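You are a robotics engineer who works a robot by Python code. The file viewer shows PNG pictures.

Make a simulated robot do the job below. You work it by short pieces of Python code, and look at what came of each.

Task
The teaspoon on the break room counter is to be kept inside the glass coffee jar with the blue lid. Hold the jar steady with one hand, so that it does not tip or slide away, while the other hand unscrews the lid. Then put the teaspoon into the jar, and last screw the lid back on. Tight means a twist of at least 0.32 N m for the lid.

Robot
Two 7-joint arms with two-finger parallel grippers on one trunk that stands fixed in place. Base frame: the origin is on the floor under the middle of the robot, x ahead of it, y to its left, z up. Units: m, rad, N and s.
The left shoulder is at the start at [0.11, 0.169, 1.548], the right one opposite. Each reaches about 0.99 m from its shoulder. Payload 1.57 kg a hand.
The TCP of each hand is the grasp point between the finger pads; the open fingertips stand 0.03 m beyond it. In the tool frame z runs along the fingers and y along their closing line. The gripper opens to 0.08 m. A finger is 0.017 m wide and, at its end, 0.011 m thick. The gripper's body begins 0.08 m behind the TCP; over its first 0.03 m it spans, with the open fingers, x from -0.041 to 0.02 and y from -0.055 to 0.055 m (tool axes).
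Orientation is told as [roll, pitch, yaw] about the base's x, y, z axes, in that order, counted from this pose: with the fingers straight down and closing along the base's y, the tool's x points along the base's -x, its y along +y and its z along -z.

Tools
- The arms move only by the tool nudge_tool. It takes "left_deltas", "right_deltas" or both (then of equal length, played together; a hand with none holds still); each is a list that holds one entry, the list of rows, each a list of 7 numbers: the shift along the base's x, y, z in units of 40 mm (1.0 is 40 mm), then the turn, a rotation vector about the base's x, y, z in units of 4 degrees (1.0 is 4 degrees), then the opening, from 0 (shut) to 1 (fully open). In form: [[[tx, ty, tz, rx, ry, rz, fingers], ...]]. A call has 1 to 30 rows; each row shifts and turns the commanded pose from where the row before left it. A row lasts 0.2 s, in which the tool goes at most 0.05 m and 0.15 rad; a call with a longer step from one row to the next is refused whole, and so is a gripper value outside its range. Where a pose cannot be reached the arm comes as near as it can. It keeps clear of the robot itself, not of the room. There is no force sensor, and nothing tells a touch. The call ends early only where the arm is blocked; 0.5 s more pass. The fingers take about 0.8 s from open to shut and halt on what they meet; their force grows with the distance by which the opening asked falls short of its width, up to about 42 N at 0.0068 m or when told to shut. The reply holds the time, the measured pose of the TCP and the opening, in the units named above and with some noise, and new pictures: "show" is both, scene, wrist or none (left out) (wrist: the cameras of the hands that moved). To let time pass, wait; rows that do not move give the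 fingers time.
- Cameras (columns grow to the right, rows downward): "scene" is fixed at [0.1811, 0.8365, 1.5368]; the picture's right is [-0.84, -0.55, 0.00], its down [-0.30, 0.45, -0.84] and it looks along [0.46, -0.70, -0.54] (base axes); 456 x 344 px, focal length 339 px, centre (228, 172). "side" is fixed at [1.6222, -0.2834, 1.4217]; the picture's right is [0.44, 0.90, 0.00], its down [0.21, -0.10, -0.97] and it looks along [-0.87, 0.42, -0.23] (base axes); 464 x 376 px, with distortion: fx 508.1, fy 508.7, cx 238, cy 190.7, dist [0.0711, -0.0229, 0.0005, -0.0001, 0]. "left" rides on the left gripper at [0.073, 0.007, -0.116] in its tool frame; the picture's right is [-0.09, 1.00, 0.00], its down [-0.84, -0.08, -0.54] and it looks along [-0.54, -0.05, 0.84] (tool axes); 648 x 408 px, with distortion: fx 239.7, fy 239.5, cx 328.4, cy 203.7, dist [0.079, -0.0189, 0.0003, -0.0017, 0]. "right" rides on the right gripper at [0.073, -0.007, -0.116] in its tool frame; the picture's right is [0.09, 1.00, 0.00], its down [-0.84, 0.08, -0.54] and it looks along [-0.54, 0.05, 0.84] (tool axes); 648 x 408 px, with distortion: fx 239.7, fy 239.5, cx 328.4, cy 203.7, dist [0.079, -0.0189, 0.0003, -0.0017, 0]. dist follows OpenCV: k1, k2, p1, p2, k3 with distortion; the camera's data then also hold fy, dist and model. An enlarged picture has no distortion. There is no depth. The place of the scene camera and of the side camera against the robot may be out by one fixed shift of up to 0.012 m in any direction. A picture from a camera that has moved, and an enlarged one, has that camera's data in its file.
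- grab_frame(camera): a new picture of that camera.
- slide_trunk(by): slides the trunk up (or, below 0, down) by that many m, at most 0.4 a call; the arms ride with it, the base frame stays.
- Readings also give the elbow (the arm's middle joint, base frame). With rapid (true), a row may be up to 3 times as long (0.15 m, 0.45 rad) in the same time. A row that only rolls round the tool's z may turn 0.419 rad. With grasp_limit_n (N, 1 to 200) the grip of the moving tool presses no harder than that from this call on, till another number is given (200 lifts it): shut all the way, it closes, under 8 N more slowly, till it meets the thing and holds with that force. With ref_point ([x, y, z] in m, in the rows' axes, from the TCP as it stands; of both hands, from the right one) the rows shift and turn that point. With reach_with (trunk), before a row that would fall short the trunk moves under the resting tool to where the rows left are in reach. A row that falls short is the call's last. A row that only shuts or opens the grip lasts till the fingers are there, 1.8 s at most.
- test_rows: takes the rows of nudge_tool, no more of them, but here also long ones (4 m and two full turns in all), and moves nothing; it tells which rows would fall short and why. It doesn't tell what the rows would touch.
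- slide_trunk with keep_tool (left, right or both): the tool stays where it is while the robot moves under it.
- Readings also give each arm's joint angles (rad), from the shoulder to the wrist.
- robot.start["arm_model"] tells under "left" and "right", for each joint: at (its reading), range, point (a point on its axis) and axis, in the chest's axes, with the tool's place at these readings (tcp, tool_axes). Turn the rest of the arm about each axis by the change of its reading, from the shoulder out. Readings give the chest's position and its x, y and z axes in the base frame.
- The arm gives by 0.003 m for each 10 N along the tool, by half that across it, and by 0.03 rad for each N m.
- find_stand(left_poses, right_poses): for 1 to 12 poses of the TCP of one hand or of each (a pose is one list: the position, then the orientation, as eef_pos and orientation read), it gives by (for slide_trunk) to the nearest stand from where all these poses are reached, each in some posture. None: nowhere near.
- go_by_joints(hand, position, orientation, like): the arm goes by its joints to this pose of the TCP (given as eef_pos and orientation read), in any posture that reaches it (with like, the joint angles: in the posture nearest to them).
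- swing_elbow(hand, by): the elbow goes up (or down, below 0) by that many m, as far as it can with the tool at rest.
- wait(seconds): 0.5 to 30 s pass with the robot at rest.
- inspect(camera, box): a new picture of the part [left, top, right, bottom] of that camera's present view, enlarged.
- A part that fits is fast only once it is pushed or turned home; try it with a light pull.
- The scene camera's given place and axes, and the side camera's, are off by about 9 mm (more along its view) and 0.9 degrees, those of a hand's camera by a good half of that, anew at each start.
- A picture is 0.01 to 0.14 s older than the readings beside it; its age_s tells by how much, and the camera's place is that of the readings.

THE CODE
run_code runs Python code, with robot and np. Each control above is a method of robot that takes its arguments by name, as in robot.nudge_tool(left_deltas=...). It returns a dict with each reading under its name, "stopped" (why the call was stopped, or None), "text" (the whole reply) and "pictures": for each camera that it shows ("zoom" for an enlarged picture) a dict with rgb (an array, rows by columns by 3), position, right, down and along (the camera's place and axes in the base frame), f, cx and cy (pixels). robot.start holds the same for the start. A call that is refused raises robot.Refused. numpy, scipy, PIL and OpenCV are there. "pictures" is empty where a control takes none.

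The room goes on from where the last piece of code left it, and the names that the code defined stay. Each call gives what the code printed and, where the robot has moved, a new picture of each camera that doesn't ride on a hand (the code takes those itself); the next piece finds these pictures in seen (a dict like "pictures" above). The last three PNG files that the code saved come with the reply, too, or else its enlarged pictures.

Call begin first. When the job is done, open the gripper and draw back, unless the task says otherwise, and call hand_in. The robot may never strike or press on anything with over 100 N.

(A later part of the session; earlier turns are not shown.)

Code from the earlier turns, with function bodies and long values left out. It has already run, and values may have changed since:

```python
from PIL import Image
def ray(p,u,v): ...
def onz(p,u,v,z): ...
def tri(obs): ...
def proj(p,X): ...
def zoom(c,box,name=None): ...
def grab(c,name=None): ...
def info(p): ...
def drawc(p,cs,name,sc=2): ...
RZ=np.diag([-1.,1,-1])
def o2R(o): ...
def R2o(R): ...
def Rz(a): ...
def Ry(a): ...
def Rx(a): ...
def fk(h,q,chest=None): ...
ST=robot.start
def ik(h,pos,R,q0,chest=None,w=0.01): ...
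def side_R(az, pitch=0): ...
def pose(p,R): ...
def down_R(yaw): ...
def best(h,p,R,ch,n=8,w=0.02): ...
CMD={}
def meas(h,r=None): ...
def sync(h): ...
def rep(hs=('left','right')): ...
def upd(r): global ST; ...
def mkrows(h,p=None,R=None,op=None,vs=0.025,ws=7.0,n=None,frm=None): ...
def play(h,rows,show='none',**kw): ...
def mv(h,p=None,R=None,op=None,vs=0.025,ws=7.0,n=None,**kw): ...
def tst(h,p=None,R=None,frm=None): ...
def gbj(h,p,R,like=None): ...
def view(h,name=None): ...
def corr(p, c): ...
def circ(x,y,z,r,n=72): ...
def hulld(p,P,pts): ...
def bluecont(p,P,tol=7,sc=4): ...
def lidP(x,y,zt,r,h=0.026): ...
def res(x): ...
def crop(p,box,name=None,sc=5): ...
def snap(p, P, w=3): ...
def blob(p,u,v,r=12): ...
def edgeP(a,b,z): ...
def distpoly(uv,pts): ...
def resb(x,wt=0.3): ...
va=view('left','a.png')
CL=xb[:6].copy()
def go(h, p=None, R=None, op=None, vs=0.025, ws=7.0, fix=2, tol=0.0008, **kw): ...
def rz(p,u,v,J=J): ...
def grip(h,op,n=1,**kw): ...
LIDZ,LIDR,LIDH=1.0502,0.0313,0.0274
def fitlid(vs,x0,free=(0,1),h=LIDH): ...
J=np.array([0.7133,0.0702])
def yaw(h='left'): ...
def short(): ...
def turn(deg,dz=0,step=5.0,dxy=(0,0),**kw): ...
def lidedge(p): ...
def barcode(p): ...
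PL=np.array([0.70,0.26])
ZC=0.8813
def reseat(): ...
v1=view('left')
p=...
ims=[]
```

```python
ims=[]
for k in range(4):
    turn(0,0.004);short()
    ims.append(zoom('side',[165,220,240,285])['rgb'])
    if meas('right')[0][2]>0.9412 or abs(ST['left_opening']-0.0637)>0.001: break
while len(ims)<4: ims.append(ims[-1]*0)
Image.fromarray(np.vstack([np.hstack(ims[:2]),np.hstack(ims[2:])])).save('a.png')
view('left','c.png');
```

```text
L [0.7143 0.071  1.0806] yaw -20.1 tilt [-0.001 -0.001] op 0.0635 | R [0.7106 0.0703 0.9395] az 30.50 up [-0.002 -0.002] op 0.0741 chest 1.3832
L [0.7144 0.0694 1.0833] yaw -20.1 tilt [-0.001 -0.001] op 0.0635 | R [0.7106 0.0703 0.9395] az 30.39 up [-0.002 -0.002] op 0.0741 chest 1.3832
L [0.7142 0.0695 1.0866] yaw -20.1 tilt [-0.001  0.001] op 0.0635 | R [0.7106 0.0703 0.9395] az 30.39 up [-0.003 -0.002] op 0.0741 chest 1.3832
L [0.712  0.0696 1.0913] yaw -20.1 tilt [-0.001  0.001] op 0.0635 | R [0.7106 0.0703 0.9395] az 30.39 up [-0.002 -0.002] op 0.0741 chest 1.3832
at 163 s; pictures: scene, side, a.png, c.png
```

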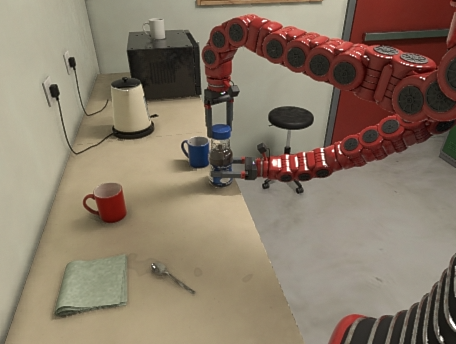

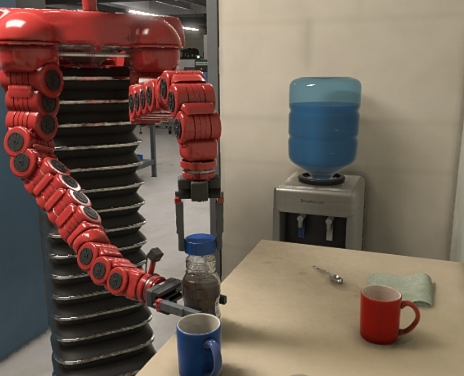

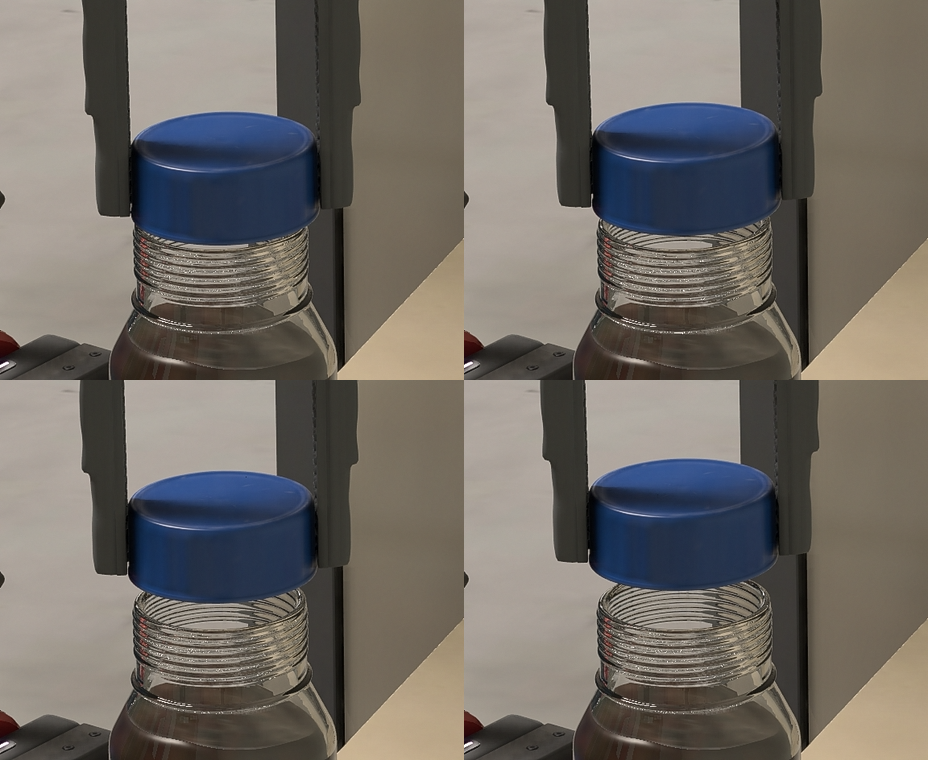

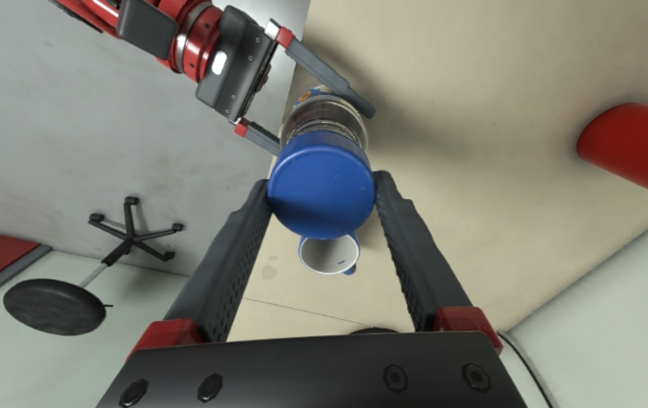

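```python
turn(0,0.015,step=5);short()
go('left',np.r_[PL,1.10],down_R(-20),fix=0,vs=0.02);short()
assert ST['left_opening']>0.06
go('left',np.r_[PL,0.922],down_R(-20),fix=2,vs=0.02);short()
assert ST['left_opening']>0.06
def touch(h='left',step=0.0015,nmax=10,zmin=0.0):
    sync(h);log=[meas(h)[0][2]]
    for k in range(nmax):
        mv(h,CMD[h][0]+[0,0,-step],n=1);log.append(meas(h)[0][2]);print('  ',round(CMD[h][0][2],4),meas(h)[0],ST[h+'_opening'])
        if (len(log)>=3 and log[-3]-log[-1]<0.0005 and log[-1]<zmin+0.004) or CMD[h][0][2]<zmin-0.005: break
touch(zmin=0.9135)
view('left','a.png');zoom('side',[240,265,320,330],'b.png');
```

```text
L [0.7134 0.0702 1.1055] yaw -20.1 tilt [-0.001 -0.001] op 0.0635 | R [0.7106 0.0702 0.9395] az 30.28 up [-0.005 -0.004] op 0.0741 chest 1.3832
L [0.7001 0.2616 1.1034] yaw -20.1 tilt [0.006 0.003] op 0.0635 | R [0.7105 0.0702 0.9395] az 30.39 up [-0.002 -0.002] op 0.0741 chest 1.3817
L [0.6983 0.2591 0.9219] yaw -20.1 tilt [0.002 0.003] op 0.0635 | R [0.7108 0.0702 0.9395] az 30.22 up [-0.002 -0.002] op 0.0741 chest 1.3833
   0.9204 [0.6983 0.259  0.9219] 0.0635
   0.9189 [0.6986 0.2594 0.921 ] 0.0635
   0.9174 [0.6972 0.2597 0.9193] 0.0635
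   0.9159 [0.6972 0.2612 0.9165] 0.0635
   0.9144 [0.6974 0.2611 0.9167] 0.0635
   0.9129 [0.6987 0.2602 0.9142] 0.0635
   0.9114 [0.6998 0.2594 0.9137] 0.0635
   0.9099 [0.6979 0.2593 0.9136] 0.0635
   0.9084 [0.6983 0.2615 0.9132] 0.0635
at 179 s; pictures: scene, side, a.png, b.png
```

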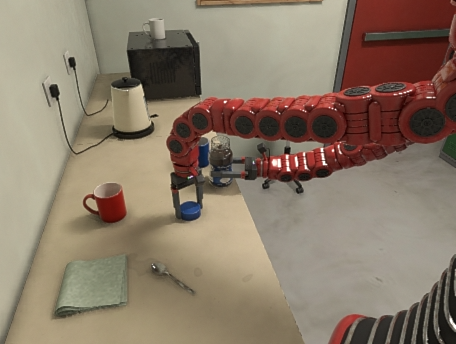

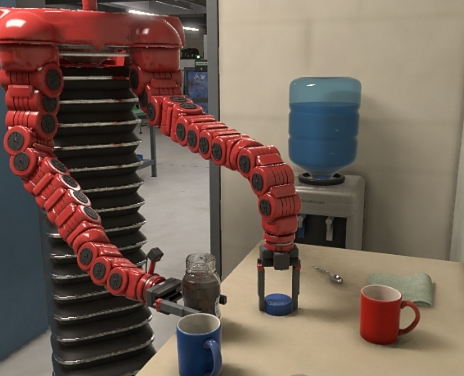

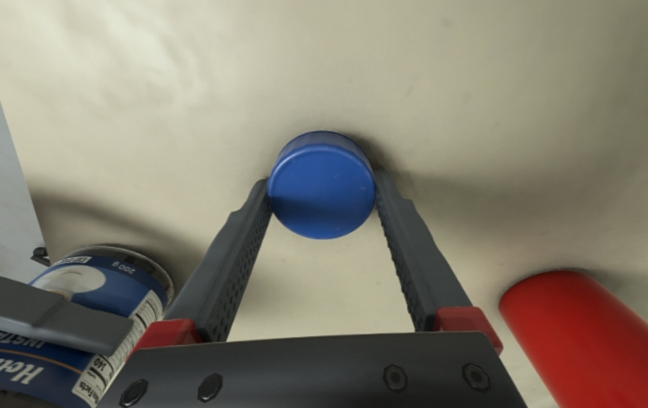

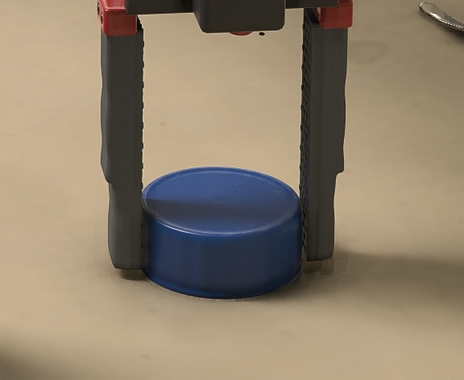

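```python
sync('left');mv('left',CMD['left'][0]+[0,0,0.003],n=1);short()
grip('left',1.0);grip('left',1.0,n=2);short()
sync('left');mv('left',CMD['left'][0]+[0,0,0.05],vs=0.012);short()
v1=view('left');LID2=fitlid([v1],[0.698,0.261,ZC+0.028,LIDR])[0];print(LID2)
go('left',np.r_[PL,1.12],down_R(0),fix=0)
go('left',[0.765,0.07,1.12],down_R(0),fix=1);short()
vj=view('left','a.png');u,v=proj(corr(vj,CL),np.r_[J,1.045])[0];print(u,v)
zoom('left',[int(u-60),max(0,int(v-60)),int(u+60),int(v+60)],'b.png');
```

```text
L [0.6981 0.2612 0.9132] yaw -20.1 tilt [-0.002  0.002] op 0.0635 | R [0.7108 0.0701 0.9395] az 30.22 up [-0.002 -0.002] op 0.0741 chest 1.3839
L [0.6971 0.2604 0.9133] yaw -20.1 tilt [-0.002  0.002] op 0.0795 | R [0.7109 0.0701 0.9395] az 30.28 up [-0.002 -0.001] op 0.0741 chest 1.3803
L [0.6974 0.2586 0.9636] yaw -20.1 tilt [-0.002  0.002] op 0.0795 | R [0.7109 0.0701 0.9395] az 30.33 up [-0.002 -0.002] op 0.0741 chest 1.3804
[0.6945 0.262  0.9093 0.0313]
large error [-0.0358  0.1015 -0.0009]
L [0.7292 0.1715 1.1191] yaw 0.1 tilt [ 0.005 -0.001] op 0.0795 | R [0.7106 0.0701 0.9395] az 30.10 up [-0.002 -0.002] op 0.0741 chest 1.3804
195.07437231912394 146.4397048025076
at 189 s; pictures: scene, side, a.png, b.png
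```

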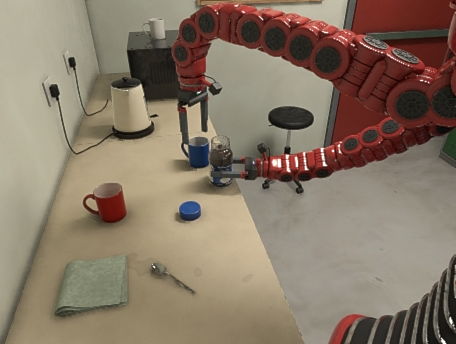

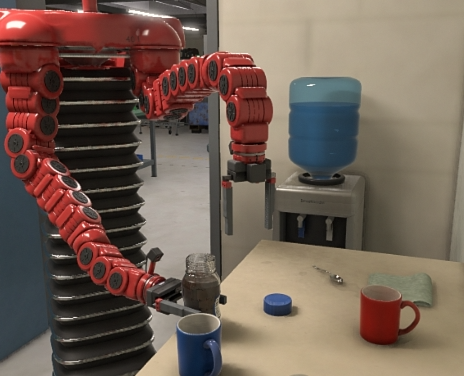

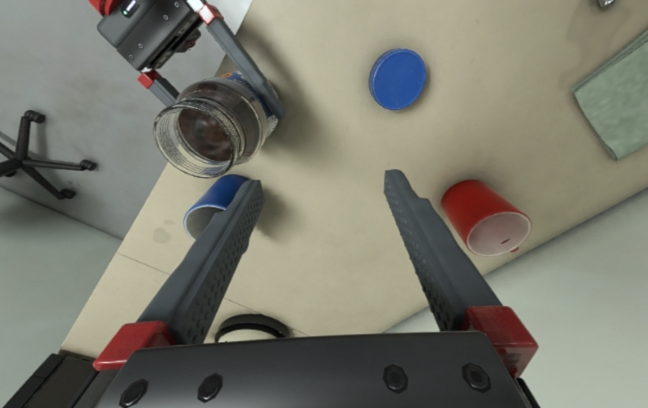

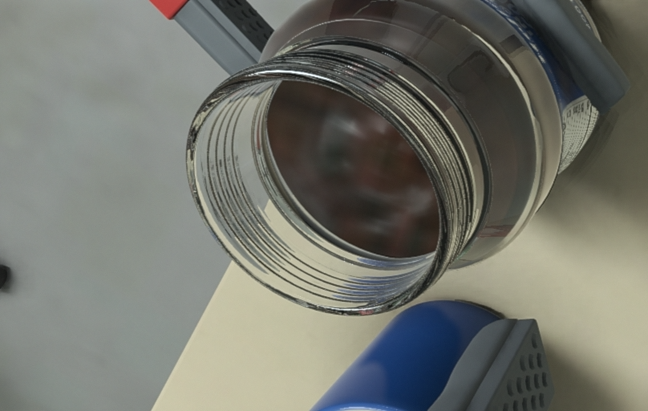

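```python
print(ST['text'])
def upd(r):
    global ST
    ST=r
    if r['stopped']: print('STOPPED',r['text'])
    elif 'short' in r['text']: print('SHORT:',[l for l in r['text'].split('\n') if 'short' in l])
    return r
go('left',[0.72,0.07,1.105],down_R(0),fix=1);short()
vj=view('left','a.png');u,v=proj(corr(vj,CL),np.r_[J,1.045])[0];print(u,v)
zj=zoom('left',[int(u-60),max(0,int(v-60)),int(u+60),int(v+60)],'b.png');zj['tcp']=vj['tcp']
zoom('side',[165,235,240,310],'c.png');
```

```text
time: 188.9
left_eef_pos: [0.7292, 0.1715, 1.1191]
left_orientation: [-0.001, -0.005, 0.002]
left_opening: 0.0795
left_joint angles: [-0.028, 0.632, 0.021, -0.065, -0.012, -0.543, -0.012]
left_elbow: [0.5299, 0.1686, 1.4021]
left hand out of reach, approached as far as the arm can: row 5 (row 5: the arm can't take that pose from this posture; short by 0.02 m and 0.0 rad)
right_eef_pos: [0.7106, 0.0701, 0.9395]
right_orientation: [-3.073, 1.568, 0.594]
right_opening: 0.0741
right_joint angles: [0.848, 0.086, -0.456, 0.059, 1.566, -0.201, 0.4]
right_elbow: [0.3287, -0.1081, 1.0287]
left joints allow a turn about the tool's z of: [2.967, -2.967]
trunk travel left (down, up): [-0.782, 0.108]
chest position: [0.0022, 0.001, 1.3804]
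chest axes: [[1.0, 0.0, -0.002], [0.0, 1.0, -0.0002], [0.002, 0.0002, 1.0]]
L [0.7203 0.0689 1.1044] yaw -0.0 tilt [0.001 0.   ] op 0.0795 | R [0.7108 0.07   0.9395] az 30.28 up [-0.003 -0.002] op 0.0741 chest 1.3804
322.2412122297446 154.16756067136367
at 192 s; pictures: scene, side, a.png, b.png, c.png
```

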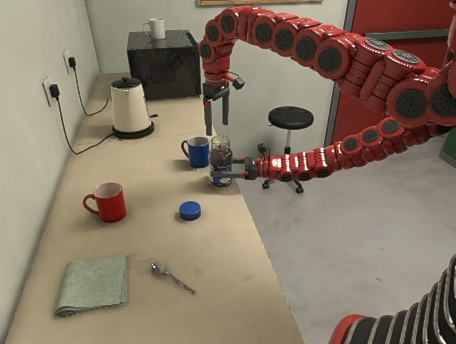

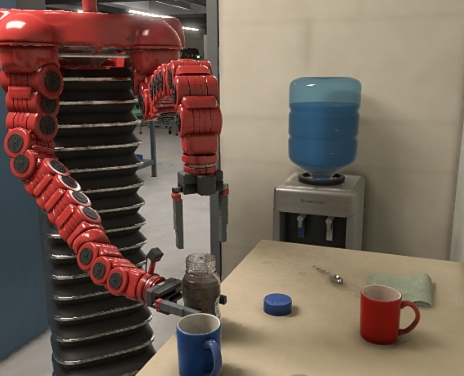

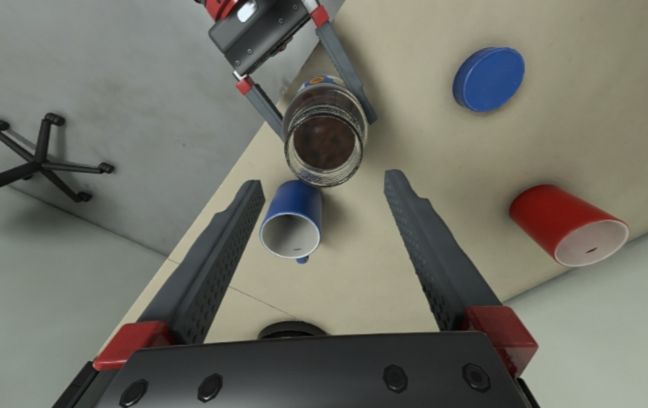

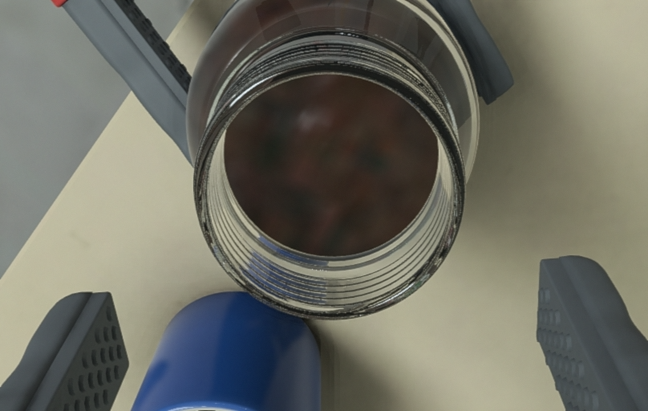

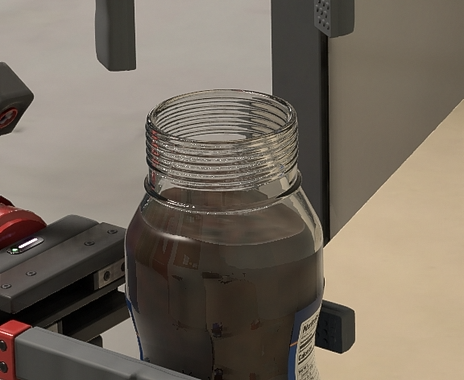

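```python
q=corr(zj,CL)
pts=[onz(q,u,v,1.047) for u,v in [(194,195),(465,195),(328,62),(332,319),(232,105),(425,100),(232,282),(430,280)]]
def fitc(P):
    P=np.array(P)[:,:2];A=np.c_[2*P,np.ones(len(P))];k=np.linalg.lstsq(A,(P**2).sum(1),rcond=None)[0];return k[:2],np.sqrt(k[2]+k[0]**2+k[1]**2)
print('rim outer',fitc(pts))
print('rim inner',fitc([onz(q,u,v,1.047) for u,v in [(206,195),(453,195),(328,75),(332,309)]]))
zs=zoom('side',[308,258,352,292],'a.png');print(info(zs))
zs2=zoom('scene',[143,255,203,300],'b.png')
crop(va,(310,50,390,220),'c.png',5);
```

```text
rim outer (array([0.7125, 0.0716]), np.float64(0.029315689191044342))
rim inner (array([0.7121, 0.0715]), np.float64(0.026664105838887647))
{'position': array([ 1.6222, -0.2834,  1.4217]), 'right': array([0.4369, 0.8995, 0.    ]), 'down': array([ 0.2104, -0.1022, -0.9723]), 'along': array([-0.8746,  0.4248, -0.2339]), 'f': 5387.2, 'cx': -738.9, 'cy': -698.7, 'age_s': 0.038, 'rgb': (380, 464, 3)}
at 192 s; pictures: a.png, b.png, c.png
```

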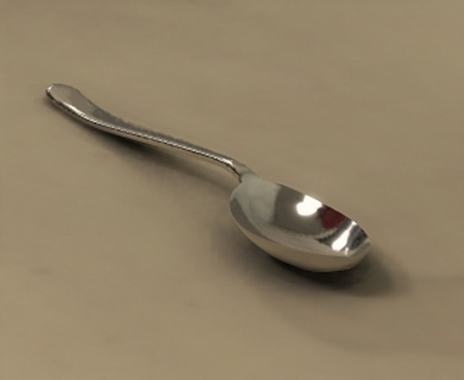

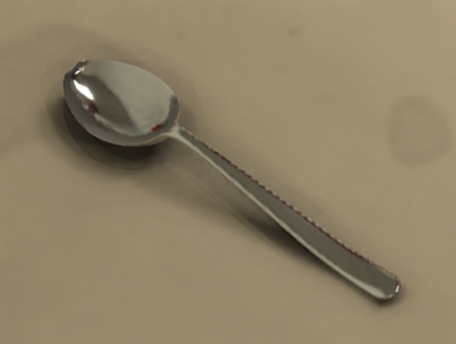

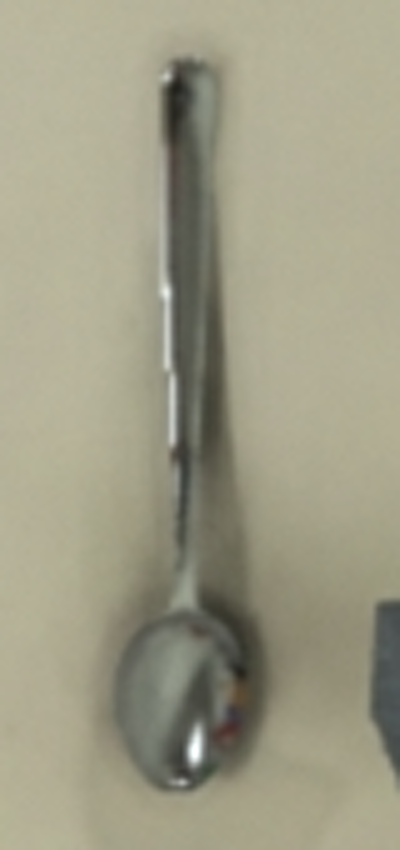

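```python
SE=np.array([0.5117,0.4812,0.883]);SAZ=-3.0
def pick_R(az=SAZ,th=45): return Rz(az)@Ry(-th)@RZ
go('left',[0.66,0.25,1.105],down_R(0),fix=0)
go('left',[0.54,0.47,1.06],down_R(-3),fix=0);short();print(ST['left_elbow'],ST['left_joint angles'])
sync('left')
rows=mkrows('left',[0.50,0.481,0.96],pick_R(),n=4)+mkrows('left',[0.511,0.481,0.908],pick_R(),n=1,frm=(np.array([0.50,0.481,0.96]),pick_R()))
rows+=mkrows('left',[0.53,0.47,1.1],pick_R(),n=2,frm=(np.array([0.511,0.481,0.908]),pick_R()))
for az in (-90,-70,-50):
    Ri=side_R(az,45)
    r2=mkrows('left',[0.62,0.30,1.2],Ri,n=8,frm=(np.array([0.53,0.47,1.1]),pick_R()))+mkrows('left',[0.712,0.09,1.22],Ri,n=3,frm=(np.array([0.62,0.30,1.2]),Ri))+mkrows('left',[0.712,0.09,1.06],Ri,n=3,frm=(np.array([0.712,0.09,1.22]),Ri))
    print(az,robot.test_rows(left_deltas=[rows+r2])['text'])
```

```text
SHORT: ['left hand out of reach, approached as far as the arm can: row 4 (row 4: joint 3, 6 at its end (1 is at the shoulder); short by 0.007 m and 0.0 rad)']
L [0.6211 0.3241 1.0884] yaw -1.0 tilt [-0.007  0.001] op 0.0795 | R [0.7098 0.0724 0.9406] az 30.28 up [-0.004 -0.003] op 0.0743 chest 1.3735
[0.427, 0.3182, 1.3094] [1.215, 0.475, -0.632, 0.136, -0.162, -0.689, -0.047]
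-90 left hand would fall short: row 1, 2, 3, 4, 5, 6, 7, 8, 9, 10, 11, 12 (row 1: joint 3, 6 at its end (1 is at the shoulder); short by 0.057 m and 0.209 rad; another posture of the arm reaches the last pose; with reach_with the robot looks for a place from which the rows are in reach)
-70 left hand would fall short: row 1, 2, 3, 4, 5, 6, 7, 8, 9, 10, 11, 12, 13 (row 1: joint 3, 6 at its end (1 is at the shoulder); short by 0.057 m and 0.209 rad; another posture of the arm reaches the last pose; with reach_with the robot looks for a place from which the rows are in reach)
-50 left hand would fall short: row 1, 2, 3, 4, 5, 6, 7, 8, 9, 10, 11, 12, 13, 14, 15, 16, 17, 18, 19 (row 1: joint 3, 6 at its end (1 is at the shoulder); short by 0.057 m and 0.209 rad; another posture of the arm reaches the last pose; with reach_with the robot looks for a place from which the rows are in reach)
at 197 s; pictures: scene, side
```

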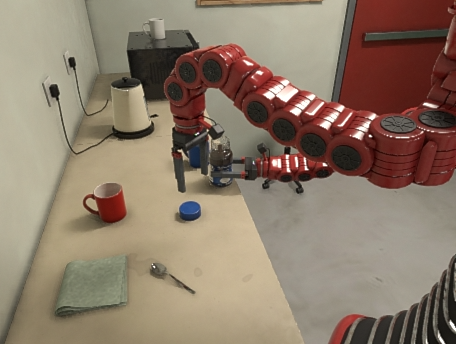

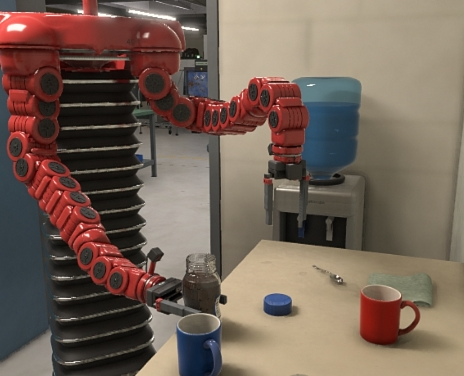

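```python
print(fk('left',ST['left_joint angles'])[0],meas('left')[0])
ch=np.array(ST['chest position'])
for nm,p,R in [('pick',[0.511,0.481,0.908],pick_R()),('above',[0.53,0.48,1.0],pick_R()),('pickflip',[0.511,0.481,0.908],pick_R()@Rz(180)),('in-90',[0.712,0.09,1.2],side_R(-90,45)),('in-90 low',[0.712,0.09,1.06],side_R(-90,45)),('in-50',[0.712,0.09,1.2],side_R(-50,45)),('in-50 low',[0.712,0.09,1.06],side_R(-50,45))]:
    print(nm)
    for q,m in best('left',p,R,ch,14)[:5]: print('  ',q.round(2),round(m,2),fk('left',q,ch)[2][3].round(2))
```

```text
[0.6237 0.3388 1.1018] [0.6211 0.3241 1.0884]
pick
   [ 0.09  0.26  0.39 -0.08 -1.31  0.31  1.06] 0.62 [0.4  0.32 1.15]
   [ 0.17  0.08  0.38  0.19 -1.56  0.25  1.91] 0.64 [0.27 0.32 1.06]
   [ 0.74  0.12  0.37  0.41  1.27 -0.46 -0.69] 0.67 [0.19 0.4  1.07]
   [ 1.85  0.31 -0.45 -0.13  0.69 -0.12 -1.83] 0.75 [0.22 0.52 1.19]
   [ 2.14 -0.15 -0.55  0.09  2.26  0.21  1.63] 0.87 [0.29 0.32 1.11]
above
   [ 0.74  0.18  0.43  0.47  1.37 -0.52 -0.37] 0.76 [0.2  0.44 1.11]
   [ 0.29  0.11  0.39  0.28 -1.86  0.33  2.31] 0.77 [0.27 0.35 1.07]
   [-0.02  0.36  0.5  -0.14 -1.54  0.32  1.07] 0.79 [0.42 0.32 1.23]
   [ 1.52  0.04 -0.54  0.26  2.81  0.38  1.82] 0.98 [0.35 0.3  1.11]
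pickflip
   [ 0.68  0.12  0.41  0.39  1.33 -0.44  2.41] 0.8 [0.19 0.41 1.08]
in-90
   [ 0.35  0.5  -0.22 -0.04 -2.36  0.45 -1.68] 0.82 [0.53 0.19 1.33]
   [ 0.33  0.53 -0.03  0.08  0.85 -0.67  1.64] 0.98 [0.52 0.26 1.35]
in-90 low
in-50
   [-0.44  0.4   0.36  0.14 -2.21  0.47 -1.03] 0.77 [0.48 0.12 1.24]
   [-0.24  0.39  0.48  0.32  1.33 -0.66  2.59] 0.96 [0.45 0.24 1.25]
   [-0.45  0.65  0.5  -0.06  0.47 -0.47  1.68] 1.0 [0.44 0.18 1.42]
in-50 low
   [-0.49  0.3   0.35  0.1  -1.98  0.37 -1.26] 0.69 [0.45 0.12 1.16]
   [ 0.78  0.52 -0.39 -0.12  0.93 -0.24  1.66] 0.76 [0.5  0.28 1.34]
   [-0.22  0.28  0.45  0.31  1.31 -0.55  2.42] 0.81 [0.43 0.25 1.17]
   [ 0.51  0.54 -0.45 -0.24 -1.33  0.12 -2.16] 0.88 [0.5  0.15 1.36]
   [ 0.69  0.21 -0.53  0.4  -0.18 -0.68  2.03] 1.0 [0.44 0.15 1.16]
at 197 s; pictures: none, as the robot has not moved
```

```python
sync('left');tst('left',[0.66,0.45,1.13],pick_R(th=25))
ch=np.array(ST['chest position'])
qA,e=ik('left',np.array([0.62,0.50,1.13]),pick_R(),np.array([-0.02,0.36,0.5,-0.14,-1.54,0.32,1.07]),ch,0.03);print(qA.round(2),e)
q0,e=ik('left',np.array([0.66,0.45,1.13]),pick_R(th=25),np.array(ST['left_joint angles']),ch,0.01);print(q0.round(2),e)
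for t in np.linspace(0,1,7):
    p,R,P=fk('left',q0+(qA-q0)*t,ch);print(p.round(2),R[:,2].round(2),P[3].round(2))
```

```text
left hand would fall short: row 1 (row 1: joint 3, 6 at its end (1 is at the shoulder); short by 0.02 m and 0.07 rad; another posture of the arm reaches the last pose; with reach_with the robot looks for a place from which the rows are in reach)
[ 0.1   0.33  0.44  0.1  -2.04  0.39  2.06] 0.0004440031880050044
[ 1.25  0.62 -0.44 -0.04  0.4  -0.4  -0.47] 0.0001465104234928545
[0.66 0.45 1.13] [ 0.42 -0.02 -0.91] [0.41 0.41 1.41]
[0.71 0.59 1.15] [ 0.62  0.38 -0.68] [0.43 0.42 1.38]
[0.72 0.68 1.19] [ 0.69  0.64 -0.34] [0.45 0.42 1.34]
[0.71 0.7  1.22] [ 0.77  0.64 -0.03] [0.46 0.41 1.3 ]
[0.71 0.65 1.23] [0.91 0.4  0.05] [0.45 0.39 1.25]
[0.69 0.57 1.19] [ 0.97  0.1  -0.23] [0.44 0.37 1.22]
[0.62 0.5  1.13] [ 0.71 -0.04 -0.71] [0.41 0.34 1.21]
at 197 s; pictures: scene, side
```

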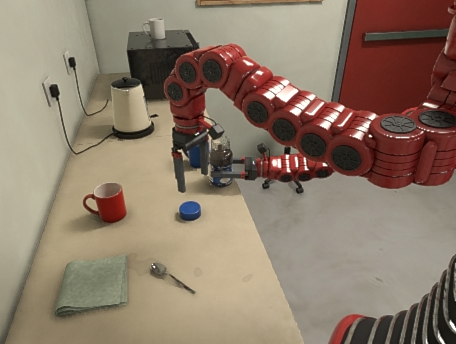

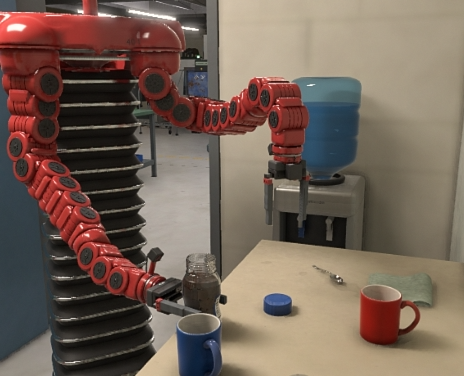

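```python
q0=np.array(ST['left_joint angles'])
for tp_ in ([0.56,0.44,1.10],[0.55,0.38,1.10],[0.60,0.36,1.12]):
  for qi in ([-0.02,0.36,0.5,-0.14,-1.54,0.32,1.07],[0.74,0.18,0.43,0.47,1.37,-0.52,-0.37]):
    qA,e=ik('left',np.array(tp_),pick_R(),np.array(qi),ch,0.02);print(tp_,qA.round(2),round(e,4))
    print('   ',[fk('left',q0+(qA-q0)*t,ch)[0].round(2).tolist() for t in np.linspace(0,1,7)])
```

```text
[0.56, 0.44, 1.1] [-0.22  0.55  0.63 -0.22 -1.98  0.22  1.11] 0.0019
    [[0.62, 0.34, 1.1], [0.67, 0.49, 1.08], [0.67, 0.61, 1.11], [0.67, 0.66, 1.16], [0.66, 0.65, 1.18], [0.63, 0.57, 1.14], [0.56, 0.44, 1.1]]
[0.56, 0.44, 1.1] [ 0.66  0.26  0.47  0.52  1.51 -0.58  0.03] 0.0004
    [[0.62, 0.34, 1.1], [0.68, 0.37, 1.11], [0.71, 0.43, 1.12], [0.7, 0.49, 1.13], [0.66, 0.51, 1.13], [0.62, 0.5, 1.13], [0.56, 0.44, 1.1]]
[0.55, 0.38, 1.1] [-0.21  0.62  0.63 -0.3  -1.83  0.17  0.8 ] 0.1223
    [[0.62, 0.34, 1.1], [0.66, 0.49, 1.08], [0.65, 0.6, 1.12], [0.64, 0.65, 1.16], [0.62, 0.64, 1.17], [0.6, 0.55, 1.13], [0.56, 0.38, 1.09]]
[0.55, 0.38, 1.1] [ 0.63  0.27  0.5   0.6   1.6  -0.58  0.36] 0.0007
    [[0.62, 0.34, 1.1], [0.69, 0.37, 1.12], [0.72, 0.44, 1.15], [0.71, 0.49, 1.17], [0.67, 0.5, 1.18], [0.62, 0.45, 1.16], [0.55, 0.38, 1.1]]
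[0.6, 0.36, 1.12] [-0.36  0.65  0.63 -0.27 -1.98  0.12  1.06] 0.0545
    [[0.62, 0.34, 1.1], [0.66, 0.48, 1.09], [0.67, 0.59, 1.15], [0.67, 0.63, 1.21], [0.66, 0.61, 1.23], [0.65, 0.52, 1.18], [0.6, 0.36, 1.12]]
[0.6, 0.36, 1.12] [ 0.46  0.28  0.5   0.56  1.48 -0.6   0.33] 0.0005
    [[0.62, 0.34, 1.1], [0.69, 0.36, 1.12], [0.73, 0.41, 1.14], [0.73, 0.45, 1.15], [0.7, 0.46, 1.17], [0.66, 0.42, 1.16], [0.6, 0.36, 1.12]]
at 197 s; pictures: none, as the robot has not moved
```

```python
r=gbj('left',[0.56,0.45,1.09],pick_R(),like=[0.66,0.26,0.45,0.5,1.5,-0.56,0.0]);sync('left');rep();print(ST['left_elbow'])
rows=mkrows('left',[0.50,0.481,0.96],pick_R(),n=4)+mkrows('left',[0.511,0.481,0.908],pick_R(),n=2,frm=(np.array([0.50,0.481,0.96]),pick_R()))
rows+=mkrows('left',[0.56,0.45,1.1],pick_R(),n=3,frm=(np.array([0.511,0.481,0.908]),pick_R()))
for az in (-90,-70,-50):
    Ri=side_R(az,45)
    r2=mkrows('left',[0.67,0.28,1.2],Ri,n=10,frm=(np.array([0.56,0.45,1.1]),pick_R()))+mkrows('left',[0.712,0.09,1.21],Ri,n=4,frm=(np.array([0.67,0.28,1.2]),Ri))+mkrows('left',[0.712,0.09,1.06],Ri,n=4,frm=(np.array([0.712,0.09,1.21]),Ri))
    print(az,robot.test_rows(left_deltas=[rows+r2])['text'])
```

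```text
left pos [0.5606 0.4498 1.0897] z [ 0.706 -0.043 -0.707] x [-0.706  0.036 -0.707] op 0.0795 err mm [0. 0. 0.] rot [0. 0. 0.] q [ 0.68  0.18  0.45  0.5   1.38 -0.53 -0.18]
right pos [0.71   0.0718 0.941 ] z [0.862 0.508 0.006] x [-0.004 -0.004  1.   ] op 0.0743 err mm [-3.6  1.9 -0.1] rot [0.0027 0.0002 0.0068] q [ 0.99  0.07 -0.49  0.04  1.44 -0.2   0.39]
t 200.8 stopped None chest [0.0008, 0.0012, 1.3739]
[0.2181, 0.4317, 1.1671]
-90 left hand would fall short: row 13, 14, 15, 16, 17, 18, 19, 20, 21, 22, 23, 24, 25, 26, 27 (row 13: joint 3, 6 at its end (1 is at the shoulder); short by 0.015 m and 0.14 rad; another posture of the arm reaches the last pose; with reach_with the robot looks for a place from which the rows are in reach)
-70 left hand would fall short: row 14, 15, 16, 17, 18, 19, 20, 21, 22, 23, 24, 25, 26 (row 14: joint 3, 6 at its end (1 is at the shoulder); short by 0.023 m and 0.227 rad; another posture of the arm reaches the last pose; with reach_with the robot looks for a place from which the rows are in reach)
-50 left hand would fall short: row 15, 16, 17, 18, 19, 20 (row 15: joint 3, 6 at its end (1 is at the shoulder); short by 0.005 m and 0.052 rad; another posture of the arm reaches the last pose; with reach_with the robot looks for a place from which the rows are in reach)
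at 201 s; pictures: scene, side
```

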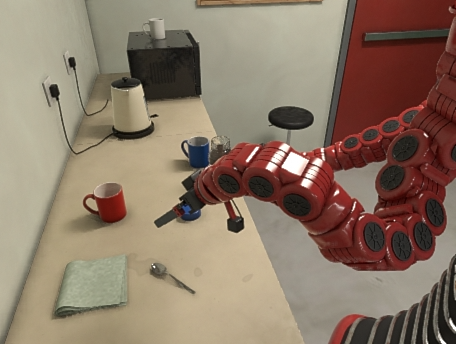

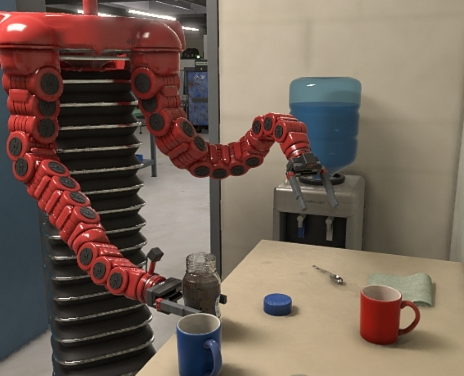

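```python
def seq(h,segs,frm=None):
    rows=[];frm=frm or CMD[h]
    for p,R,n in segs:
        rows+=mkrows(h,p,R,n=n,frm=frm);frm=(np.array(p,float),R)
    return rows
for sgn in (1,-1):
  for az,pit in ((-10,45),(-30,45),(-30,35),(0,35),(20,45)):
    Ri=side_R(az,pit)
    segs=[([0.62,0.42,1.12],pick_R()@Rz(sgn*90),5),([0.68,0.34,1.17],Ri,6),([0.712,0.07,1.20],Ri,5),([0.712,0.07,1.06],Ri,4)]
    print(sgn,az,pit,robot.test_rows(left_deltas=[seq('left',segs)])['text'][:230])
```

```text
1 -10 45 left hand would fall short: row 11, 12 (row 11: joint 7 at its end (1 is at the shoulder); short by 0.015 m and 0.227 rad; another posture of the arm reaches the last pose; with reach_with the robot looks for a place from which th
1 -30 45 left hand would fall short: row 10, 11, 12, 13, 14, 15, 16, 17, 18, 19, 20 (row 10: joint 7 at its end (1 is at the shoulder); short by 0.019 m and 0.332 rad; another posture of the arm reaches the last pose; with reach_with the r
1 -30 35 left hand would fall short: row 10, 11, 12, 13, 14, 15, 16, 17, 18, 19, 20 (row 10: joint 7 at its end (1 is at the shoulder); short by 0.019 m and 0.332 rad; another posture of the arm reaches the last pose; with reach_with the r
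1 0 35 every row is in reach
1 20 45 every row is in reach
-1 -10 45 left hand would fall short: row 12, 13, 14, 15, 16, 17 (row 12: joint 6, 7 at its end (1 is at the shoulder); short by 0.014 m and 0.0 rad; another posture of the arm reaches the last pose; with reach_with the robot looks for a pl
-1 -30 45 left hand would fall short: row 16 (row 16: joint 6, 7 at its end (1 is at the shoulder); short by 0.019 m and 0.0 rad; another posture of the arm reaches the last pose; with reach_with the robot looks for a place from which the r
-1 -30 35 every row is in reach
-1 0 35 every row is in reach
-1 20 45 left hand would fall short: row 11, 12, 13, 15, 16, 17, 18, 19, 20 (row 11: joint 6, 7 at its end (1 is at the shoulder); short by 0.018 m and 0.314 rad; another posture of the arm reaches the last pose; with reach_with the robot
at 201 s; pictures: scene, side
```

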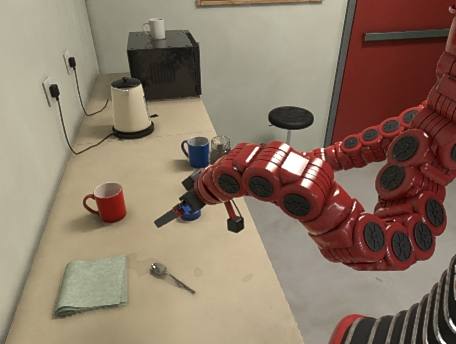

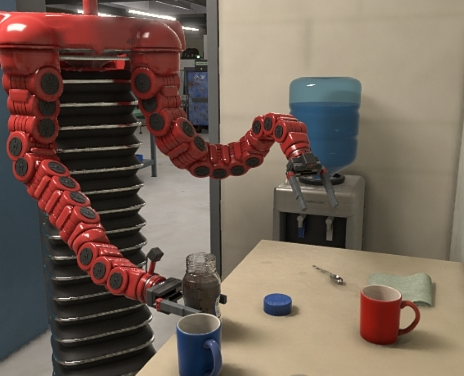

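```python
PG=np.array([0.5125,0.4812,0.9085])
go('left',PG+[0,0,0.06],pick_R(),op=0.4,fix=0,vs=0.02);short();print(ST['left_elbow'])
go('left',PG+[0,0,0.02],pick_R(),fix=2,vs=0.01);short();print(ST['left_elbow'],ST['left_joint angles'])
vs1=view('left','a.png');zl=zoom('left',[250,90,400,240],'b.png');zl['tcp']=vs1['tcp']
zoom('side',[270,215,370,295],'c.png');
```

```text
L [0.5111 0.481  0.9706] yaw -2.8 tilt [ 0.709 -0.033] op 0.0327 | R [0.71   0.0718 0.941 ] az 30.50 up [-0.002 -0.002] op 0.0743 chest 1.3739
[0.1592, 0.4093, 1.0982]
L [0.5126 0.4818 0.9284] yaw -3.0 tilt [ 0.703 -0.035] op 0.0327 | R [0.7101 0.0718 0.941 ] az 30.45 up [-0.003 -0.003] op 0.0743 chest 1.3739
[0.1646, 0.4022, 1.0765] [0.637, 0.077, 0.44, 0.419, 1.342, -0.405, -0.618]
at 204 s; pictures: scene, side, a.png, b.png, c.png
```

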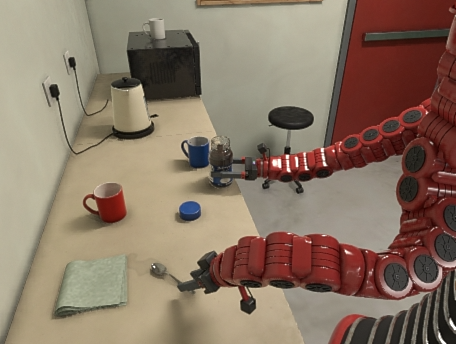

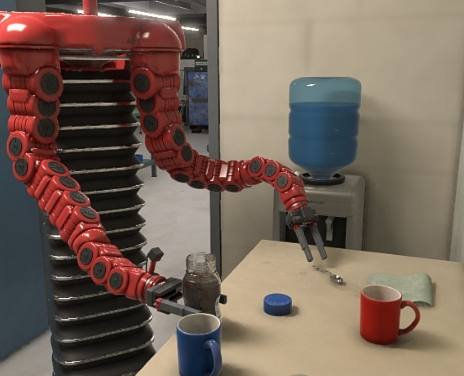

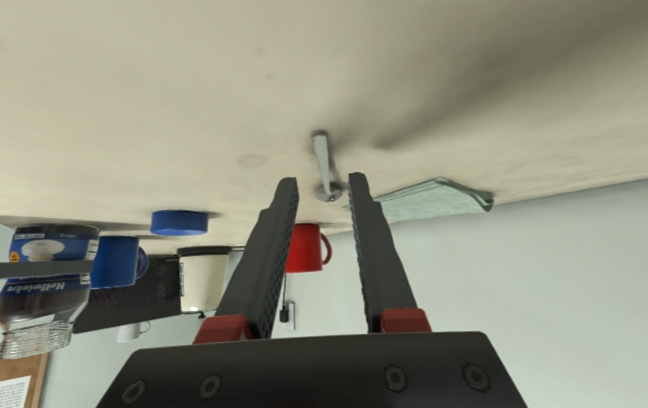

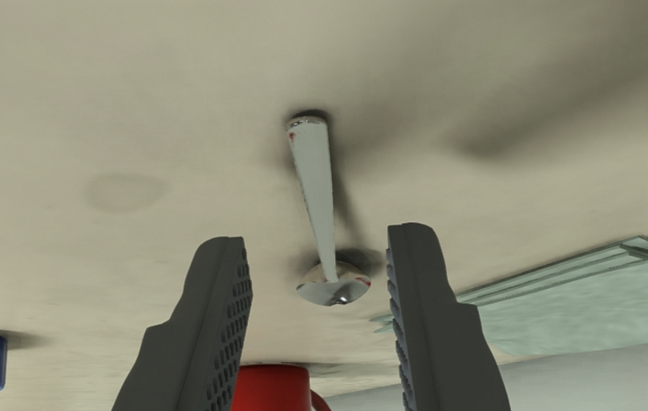

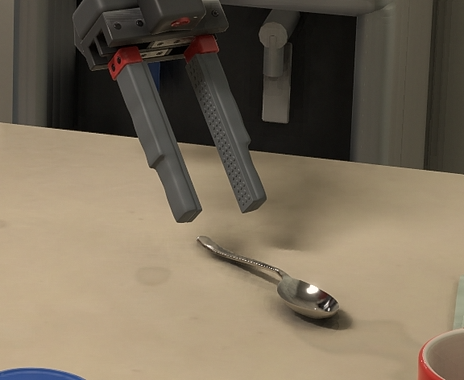

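```python
q=corr(zl,CL)
print('end',onz(q,307,118,0.883),'edges',onz(q,288,135,0.884),onz(q,327,130,0.884),'neck',onz(q,331,278,0.893))
go('left',PG+[0,0,0.005],pick_R(),fix=2,vs=0.005);short()
touch(step=0.0012,nmax=8,zmin=0.9075)
vs2=view('left');zl=zoom('left',[270,130,380,230],'b.png');zl['tcp']=vs2['tcp']
zoom('side',[290,235,360,292],'c.png');zoom('scene',[140,245,280,330],'a.png');print(ST['left_orientation'])
```

```text
end [0.5124 0.4829 0.883 ] edges [0.5173 0.4777 0.884 ] [0.517  0.4867 0.884 ] neck [0.6085 0.4763 0.893 ]
L [0.5118 0.4819 0.9133] yaw -3.3 tilt [ 0.71  -0.035] op 0.0327 | R [0.7101 0.0718 0.941 ] az 30.33 up [-0.003 -0.003] op 0.0743 chest 1.3739
   0.9121 [0.5111 0.4802 0.9117] 0.0327
   0.9109 [0.5121 0.4809 0.9095] 0.0327
   0.9097 [0.5117 0.4814 0.9085] 0.0327
   0.9085 [0.5124 0.4812 0.9084] 0.0327
   0.9073 [0.511  0.4814 0.9076] 0.0329
   0.9061 [0.511  0.4814 0.9075] 0.0329
   0.9049 [0.511  0.4814 0.9075] 0.0329
[0.002, -0.795, -0.057]
at 210 s; pictures: scene, side, b.png, c.png, a.png
```

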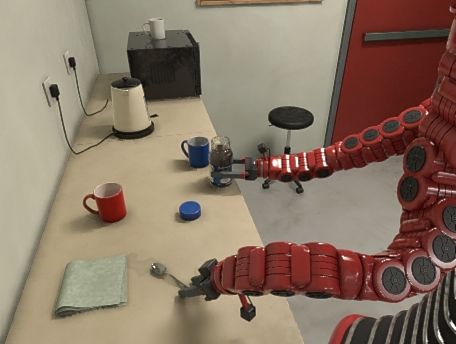

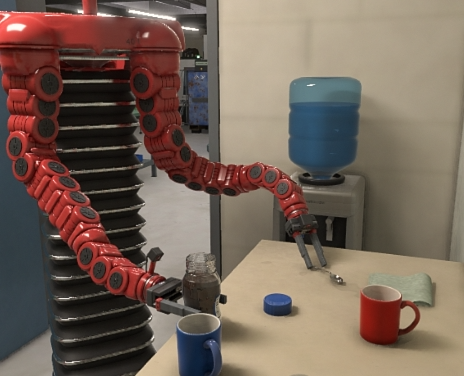

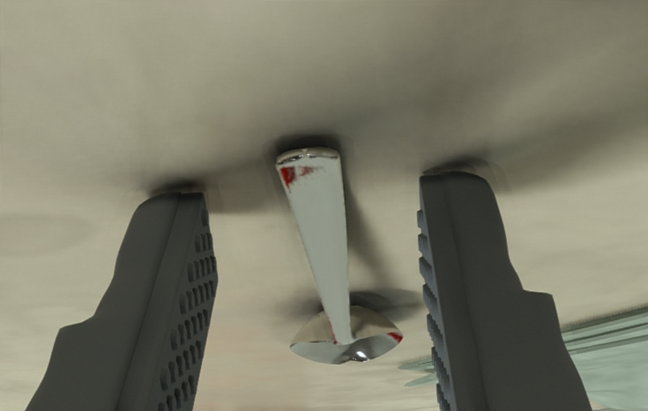

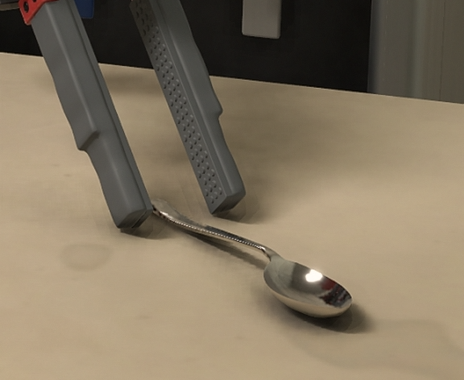

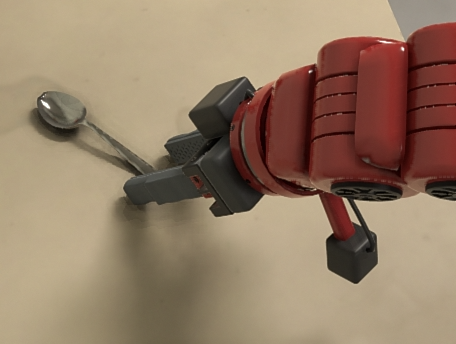

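```python
sync('left');mv('left',CMD['left'][0]+[0,0,0.0012],n=1);short()
grip('left',0.0,grasp_limit_n=7);short()
grip('left',0.0,n=3,grasp_limit_n=30);short()
zoom('left',[270,130,380,230],'a.png')
sync('left');mv('left',CMD['left'][0]+[0,0,0.012],vs=0.003);short()
zoom('left',[270,130,380,230],'b.png');zoom('side',[290,235,360,292],'c.png');
```

```text
L [0.5109 0.4814 0.9075] yaw -3.2 tilt [ 0.714 -0.037] op 0.0328 | R [0.7096 0.0715 0.941 ] az 30.39 up [-0.003 -0.003] op 0.0743 chest 1.3737
L [0.5115 0.4811 0.9076] yaw -3.8 tilt [ 0.71  -0.043] op 0.0089 | R [0.7094 0.0716 0.9404] az 30.22 up [-0.003 -0.003] op 0.0743 chest 1.3745
L [0.5132 0.4805 0.9071] yaw -3.3 tilt [ 0.713 -0.037] op 0.0081 | R [0.7094 0.0716 0.9404] az 30.45 up [-0.001 -0.001] op 0.0743 chest 1.3745
L [0.5123 0.4808 0.9155] yaw -3.1 tilt [ 0.707 -0.036] op 0.0081 | R [0.7099 0.0718 0.9404] az 30.56 up [-0.002 -0.002] op 0.0743 chest 1.3733
at 214 s; pictures: scene, side, a.png, b.png, c.png
```

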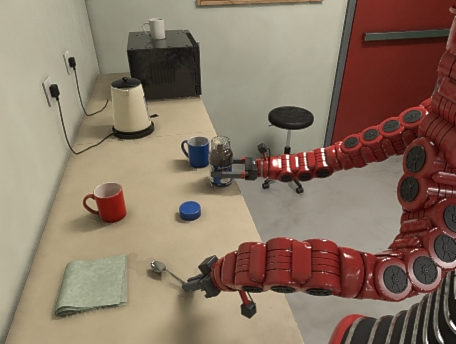

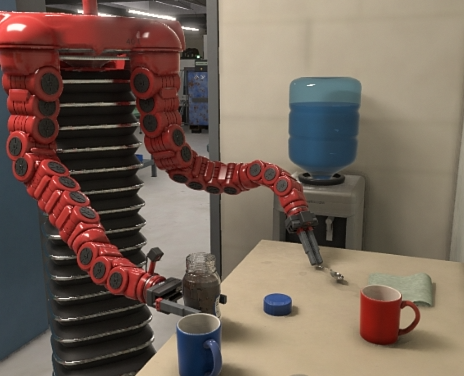

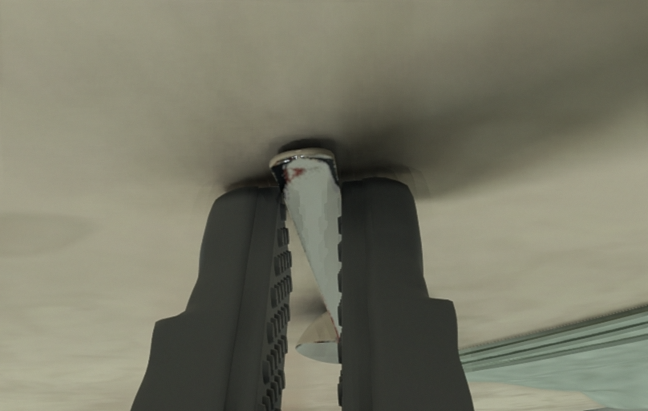

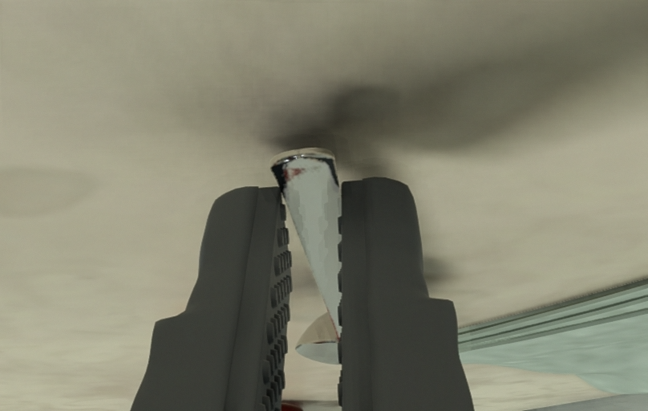

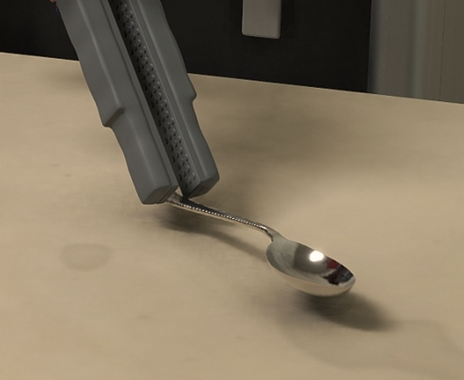

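```python
sync('left');mv('left',CMD['left'][0]+[0,0,0.02],vs=0.005);upd(robot.wait(seconds=2));short()
zoom('left',[270,130,380,230],'a.png')
go('left',[0.58,0.43,1.06],pick_R(),fix=0,vs=0.012);short();print(ST['left_joint angles'])
zoom('left',[270,130,380,230],'b.png')
sync('left')
for sgn in (1,-1):
  for az,pit in ((-10,42),(-30,42),(-45,42),(5,42)):
    Ri=side_R(az,pit)
    segs=[([0.62,0.40,1.09],pick_R()@Rz(sgn*90),5),([0.66,0.36,1.11],Ri,6),([0.70,0.22,1.20],Ri,4),([0.70,0.075,1.20],Ri,3),([0.705,0.075,1.06],Ri,4)]
    print(sgn,az,pit,robot.test_rows(left_deltas=[seq('left',segs)])['text'][:200])
```

```text
L [0.5111 0.4814 0.9363] yaw -3.2 tilt [ 0.708 -0.036] op 0.0081 | R [0.7099 0.0727 0.9399] az 30.39 up [-0.004 -0.003] op 0.0743 chest 1.3733
L [0.5826 0.428  1.0606] yaw -3.4 tilt [ 0.707 -0.035] op 0.0081 | R [0.7102 0.0728 0.9399] az 30.39 up [-0.002 -0.002] op 0.0743 chest 1.3729
[0.578, 0.161, 0.452, 0.496, 1.292, -0.497, -0.169]
1 -10 42 left hand would fall short: row 11, 12, 13 (row 11: joint 7 at its end (1 is at the shoulder); short by 0.01 m and 0.279 rad; another posture of the arm reaches the last pose; with reach_with the robo
1 -30 42 left hand would fall short: row 9, 10, 11, 12, 13, 14, 15, 16, 17, 18, 19, 20, 21, 22 (row 9: joint 7 at its end (1 is at the shoulder); short by 0.002 m and 0.07 rad; another posture of the arm reach
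1 -45 42 left hand would fall short: row 9, 10, 11, 12, 13, 14, 15, 16, 17, 18, 19, 20, 21, 22 (row 9: joint 7 at its end (1 is at the shoulder); short by 0.008 m and 0.297 rad; another posture of the arm reac
1 5 42 every row is in reach
-1 -10 42 every row is in reach
-1 -30 42 left hand would fall short: row 18 (row 18: joint 6, 7 at its end (1 is at the shoulder); short by 0.013 m and 0.0 rad; another posture of the arm reaches the last pose; with reach_with the robot look
-1 -45 42 every row is in reach
-1 5 42 every row is in reach
at 221 s; pictures: scene, side, a.png, b.png
```

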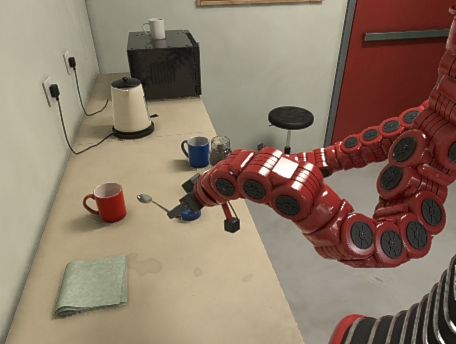

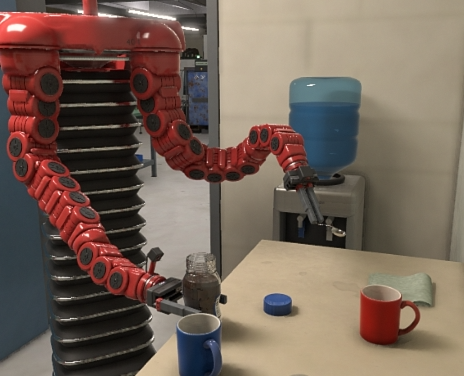

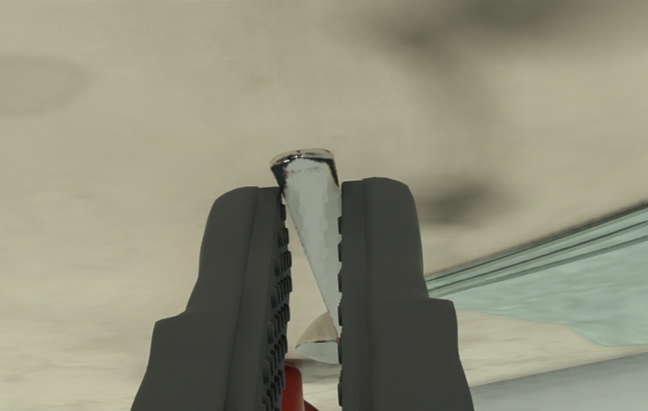

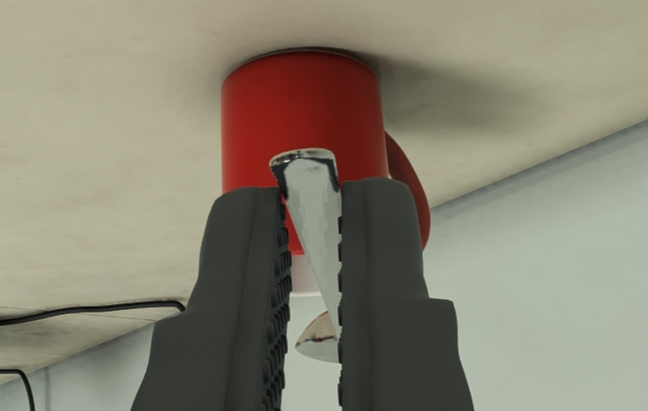

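```python
Ri=side_R(-45,45)
go('left',[0.62,0.40,1.09],pick_R()@Rz(-90),fix=0,vs=0.012,ws=5);short();print(ST['left_joint angles'],ST['left_elbow'])
assert ST['left_opening']>0.005
sync('left');tst('left',[0.66,0.36,1.11],Ri)
go('left',[0.66,0.36,1.11],Ri,fix=0,vs=0.012,ws=4);short();print(ST['left_joint angles'],ST['left_elbow']);rep(['left'])
zoom('left',[270,130,380,230],'a.png');zoom('side',[240,170,360,300],'b.png');
```

```text
L [0.62   0.3998 1.087 ] yaw 86.9 tilt [ 0.706 -0.039] op 0.0081 | R [0.7092 0.0722 0.9411] az 30.45 up [-0.001 -0.001] op 0.0743 chest 1.3715
[0.553, 0.194, 0.307, 0.506, 1.038, -0.567, 1.459] [0.2899, 0.3961, 1.1455]
every row is in reach
L [0.6611 0.3611 1.1114] yaw 134.8 tilt [ 0.503 -0.499] op 0.0081 | R [0.7093 0.0722 0.9412] az 30.28 up [-0.004 -0.003] op 0.0743 chest 1.3723
[0.365, 0.332, 0.323, 0.297, 1.279, -0.646, 2.147] [0.3703, 0.4143, 1.2068]
left pos [0.6611 0.3611 1.1114] z [ 0.503 -0.499 -0.706] x [ 0.498 -0.501  0.708] op 0.0081 err mm [1.1 1.1 1.4] rot [ 0.0014 -0.0036  0.0003] q [ 0.36  0.33  0.32  0.3   1.28 -0.65  2.15]
t 229.0 stopped None chest [0.0026, 0.0015, 1.3723]
at 229 s; pictures: scene, side, a.png, b.png
```

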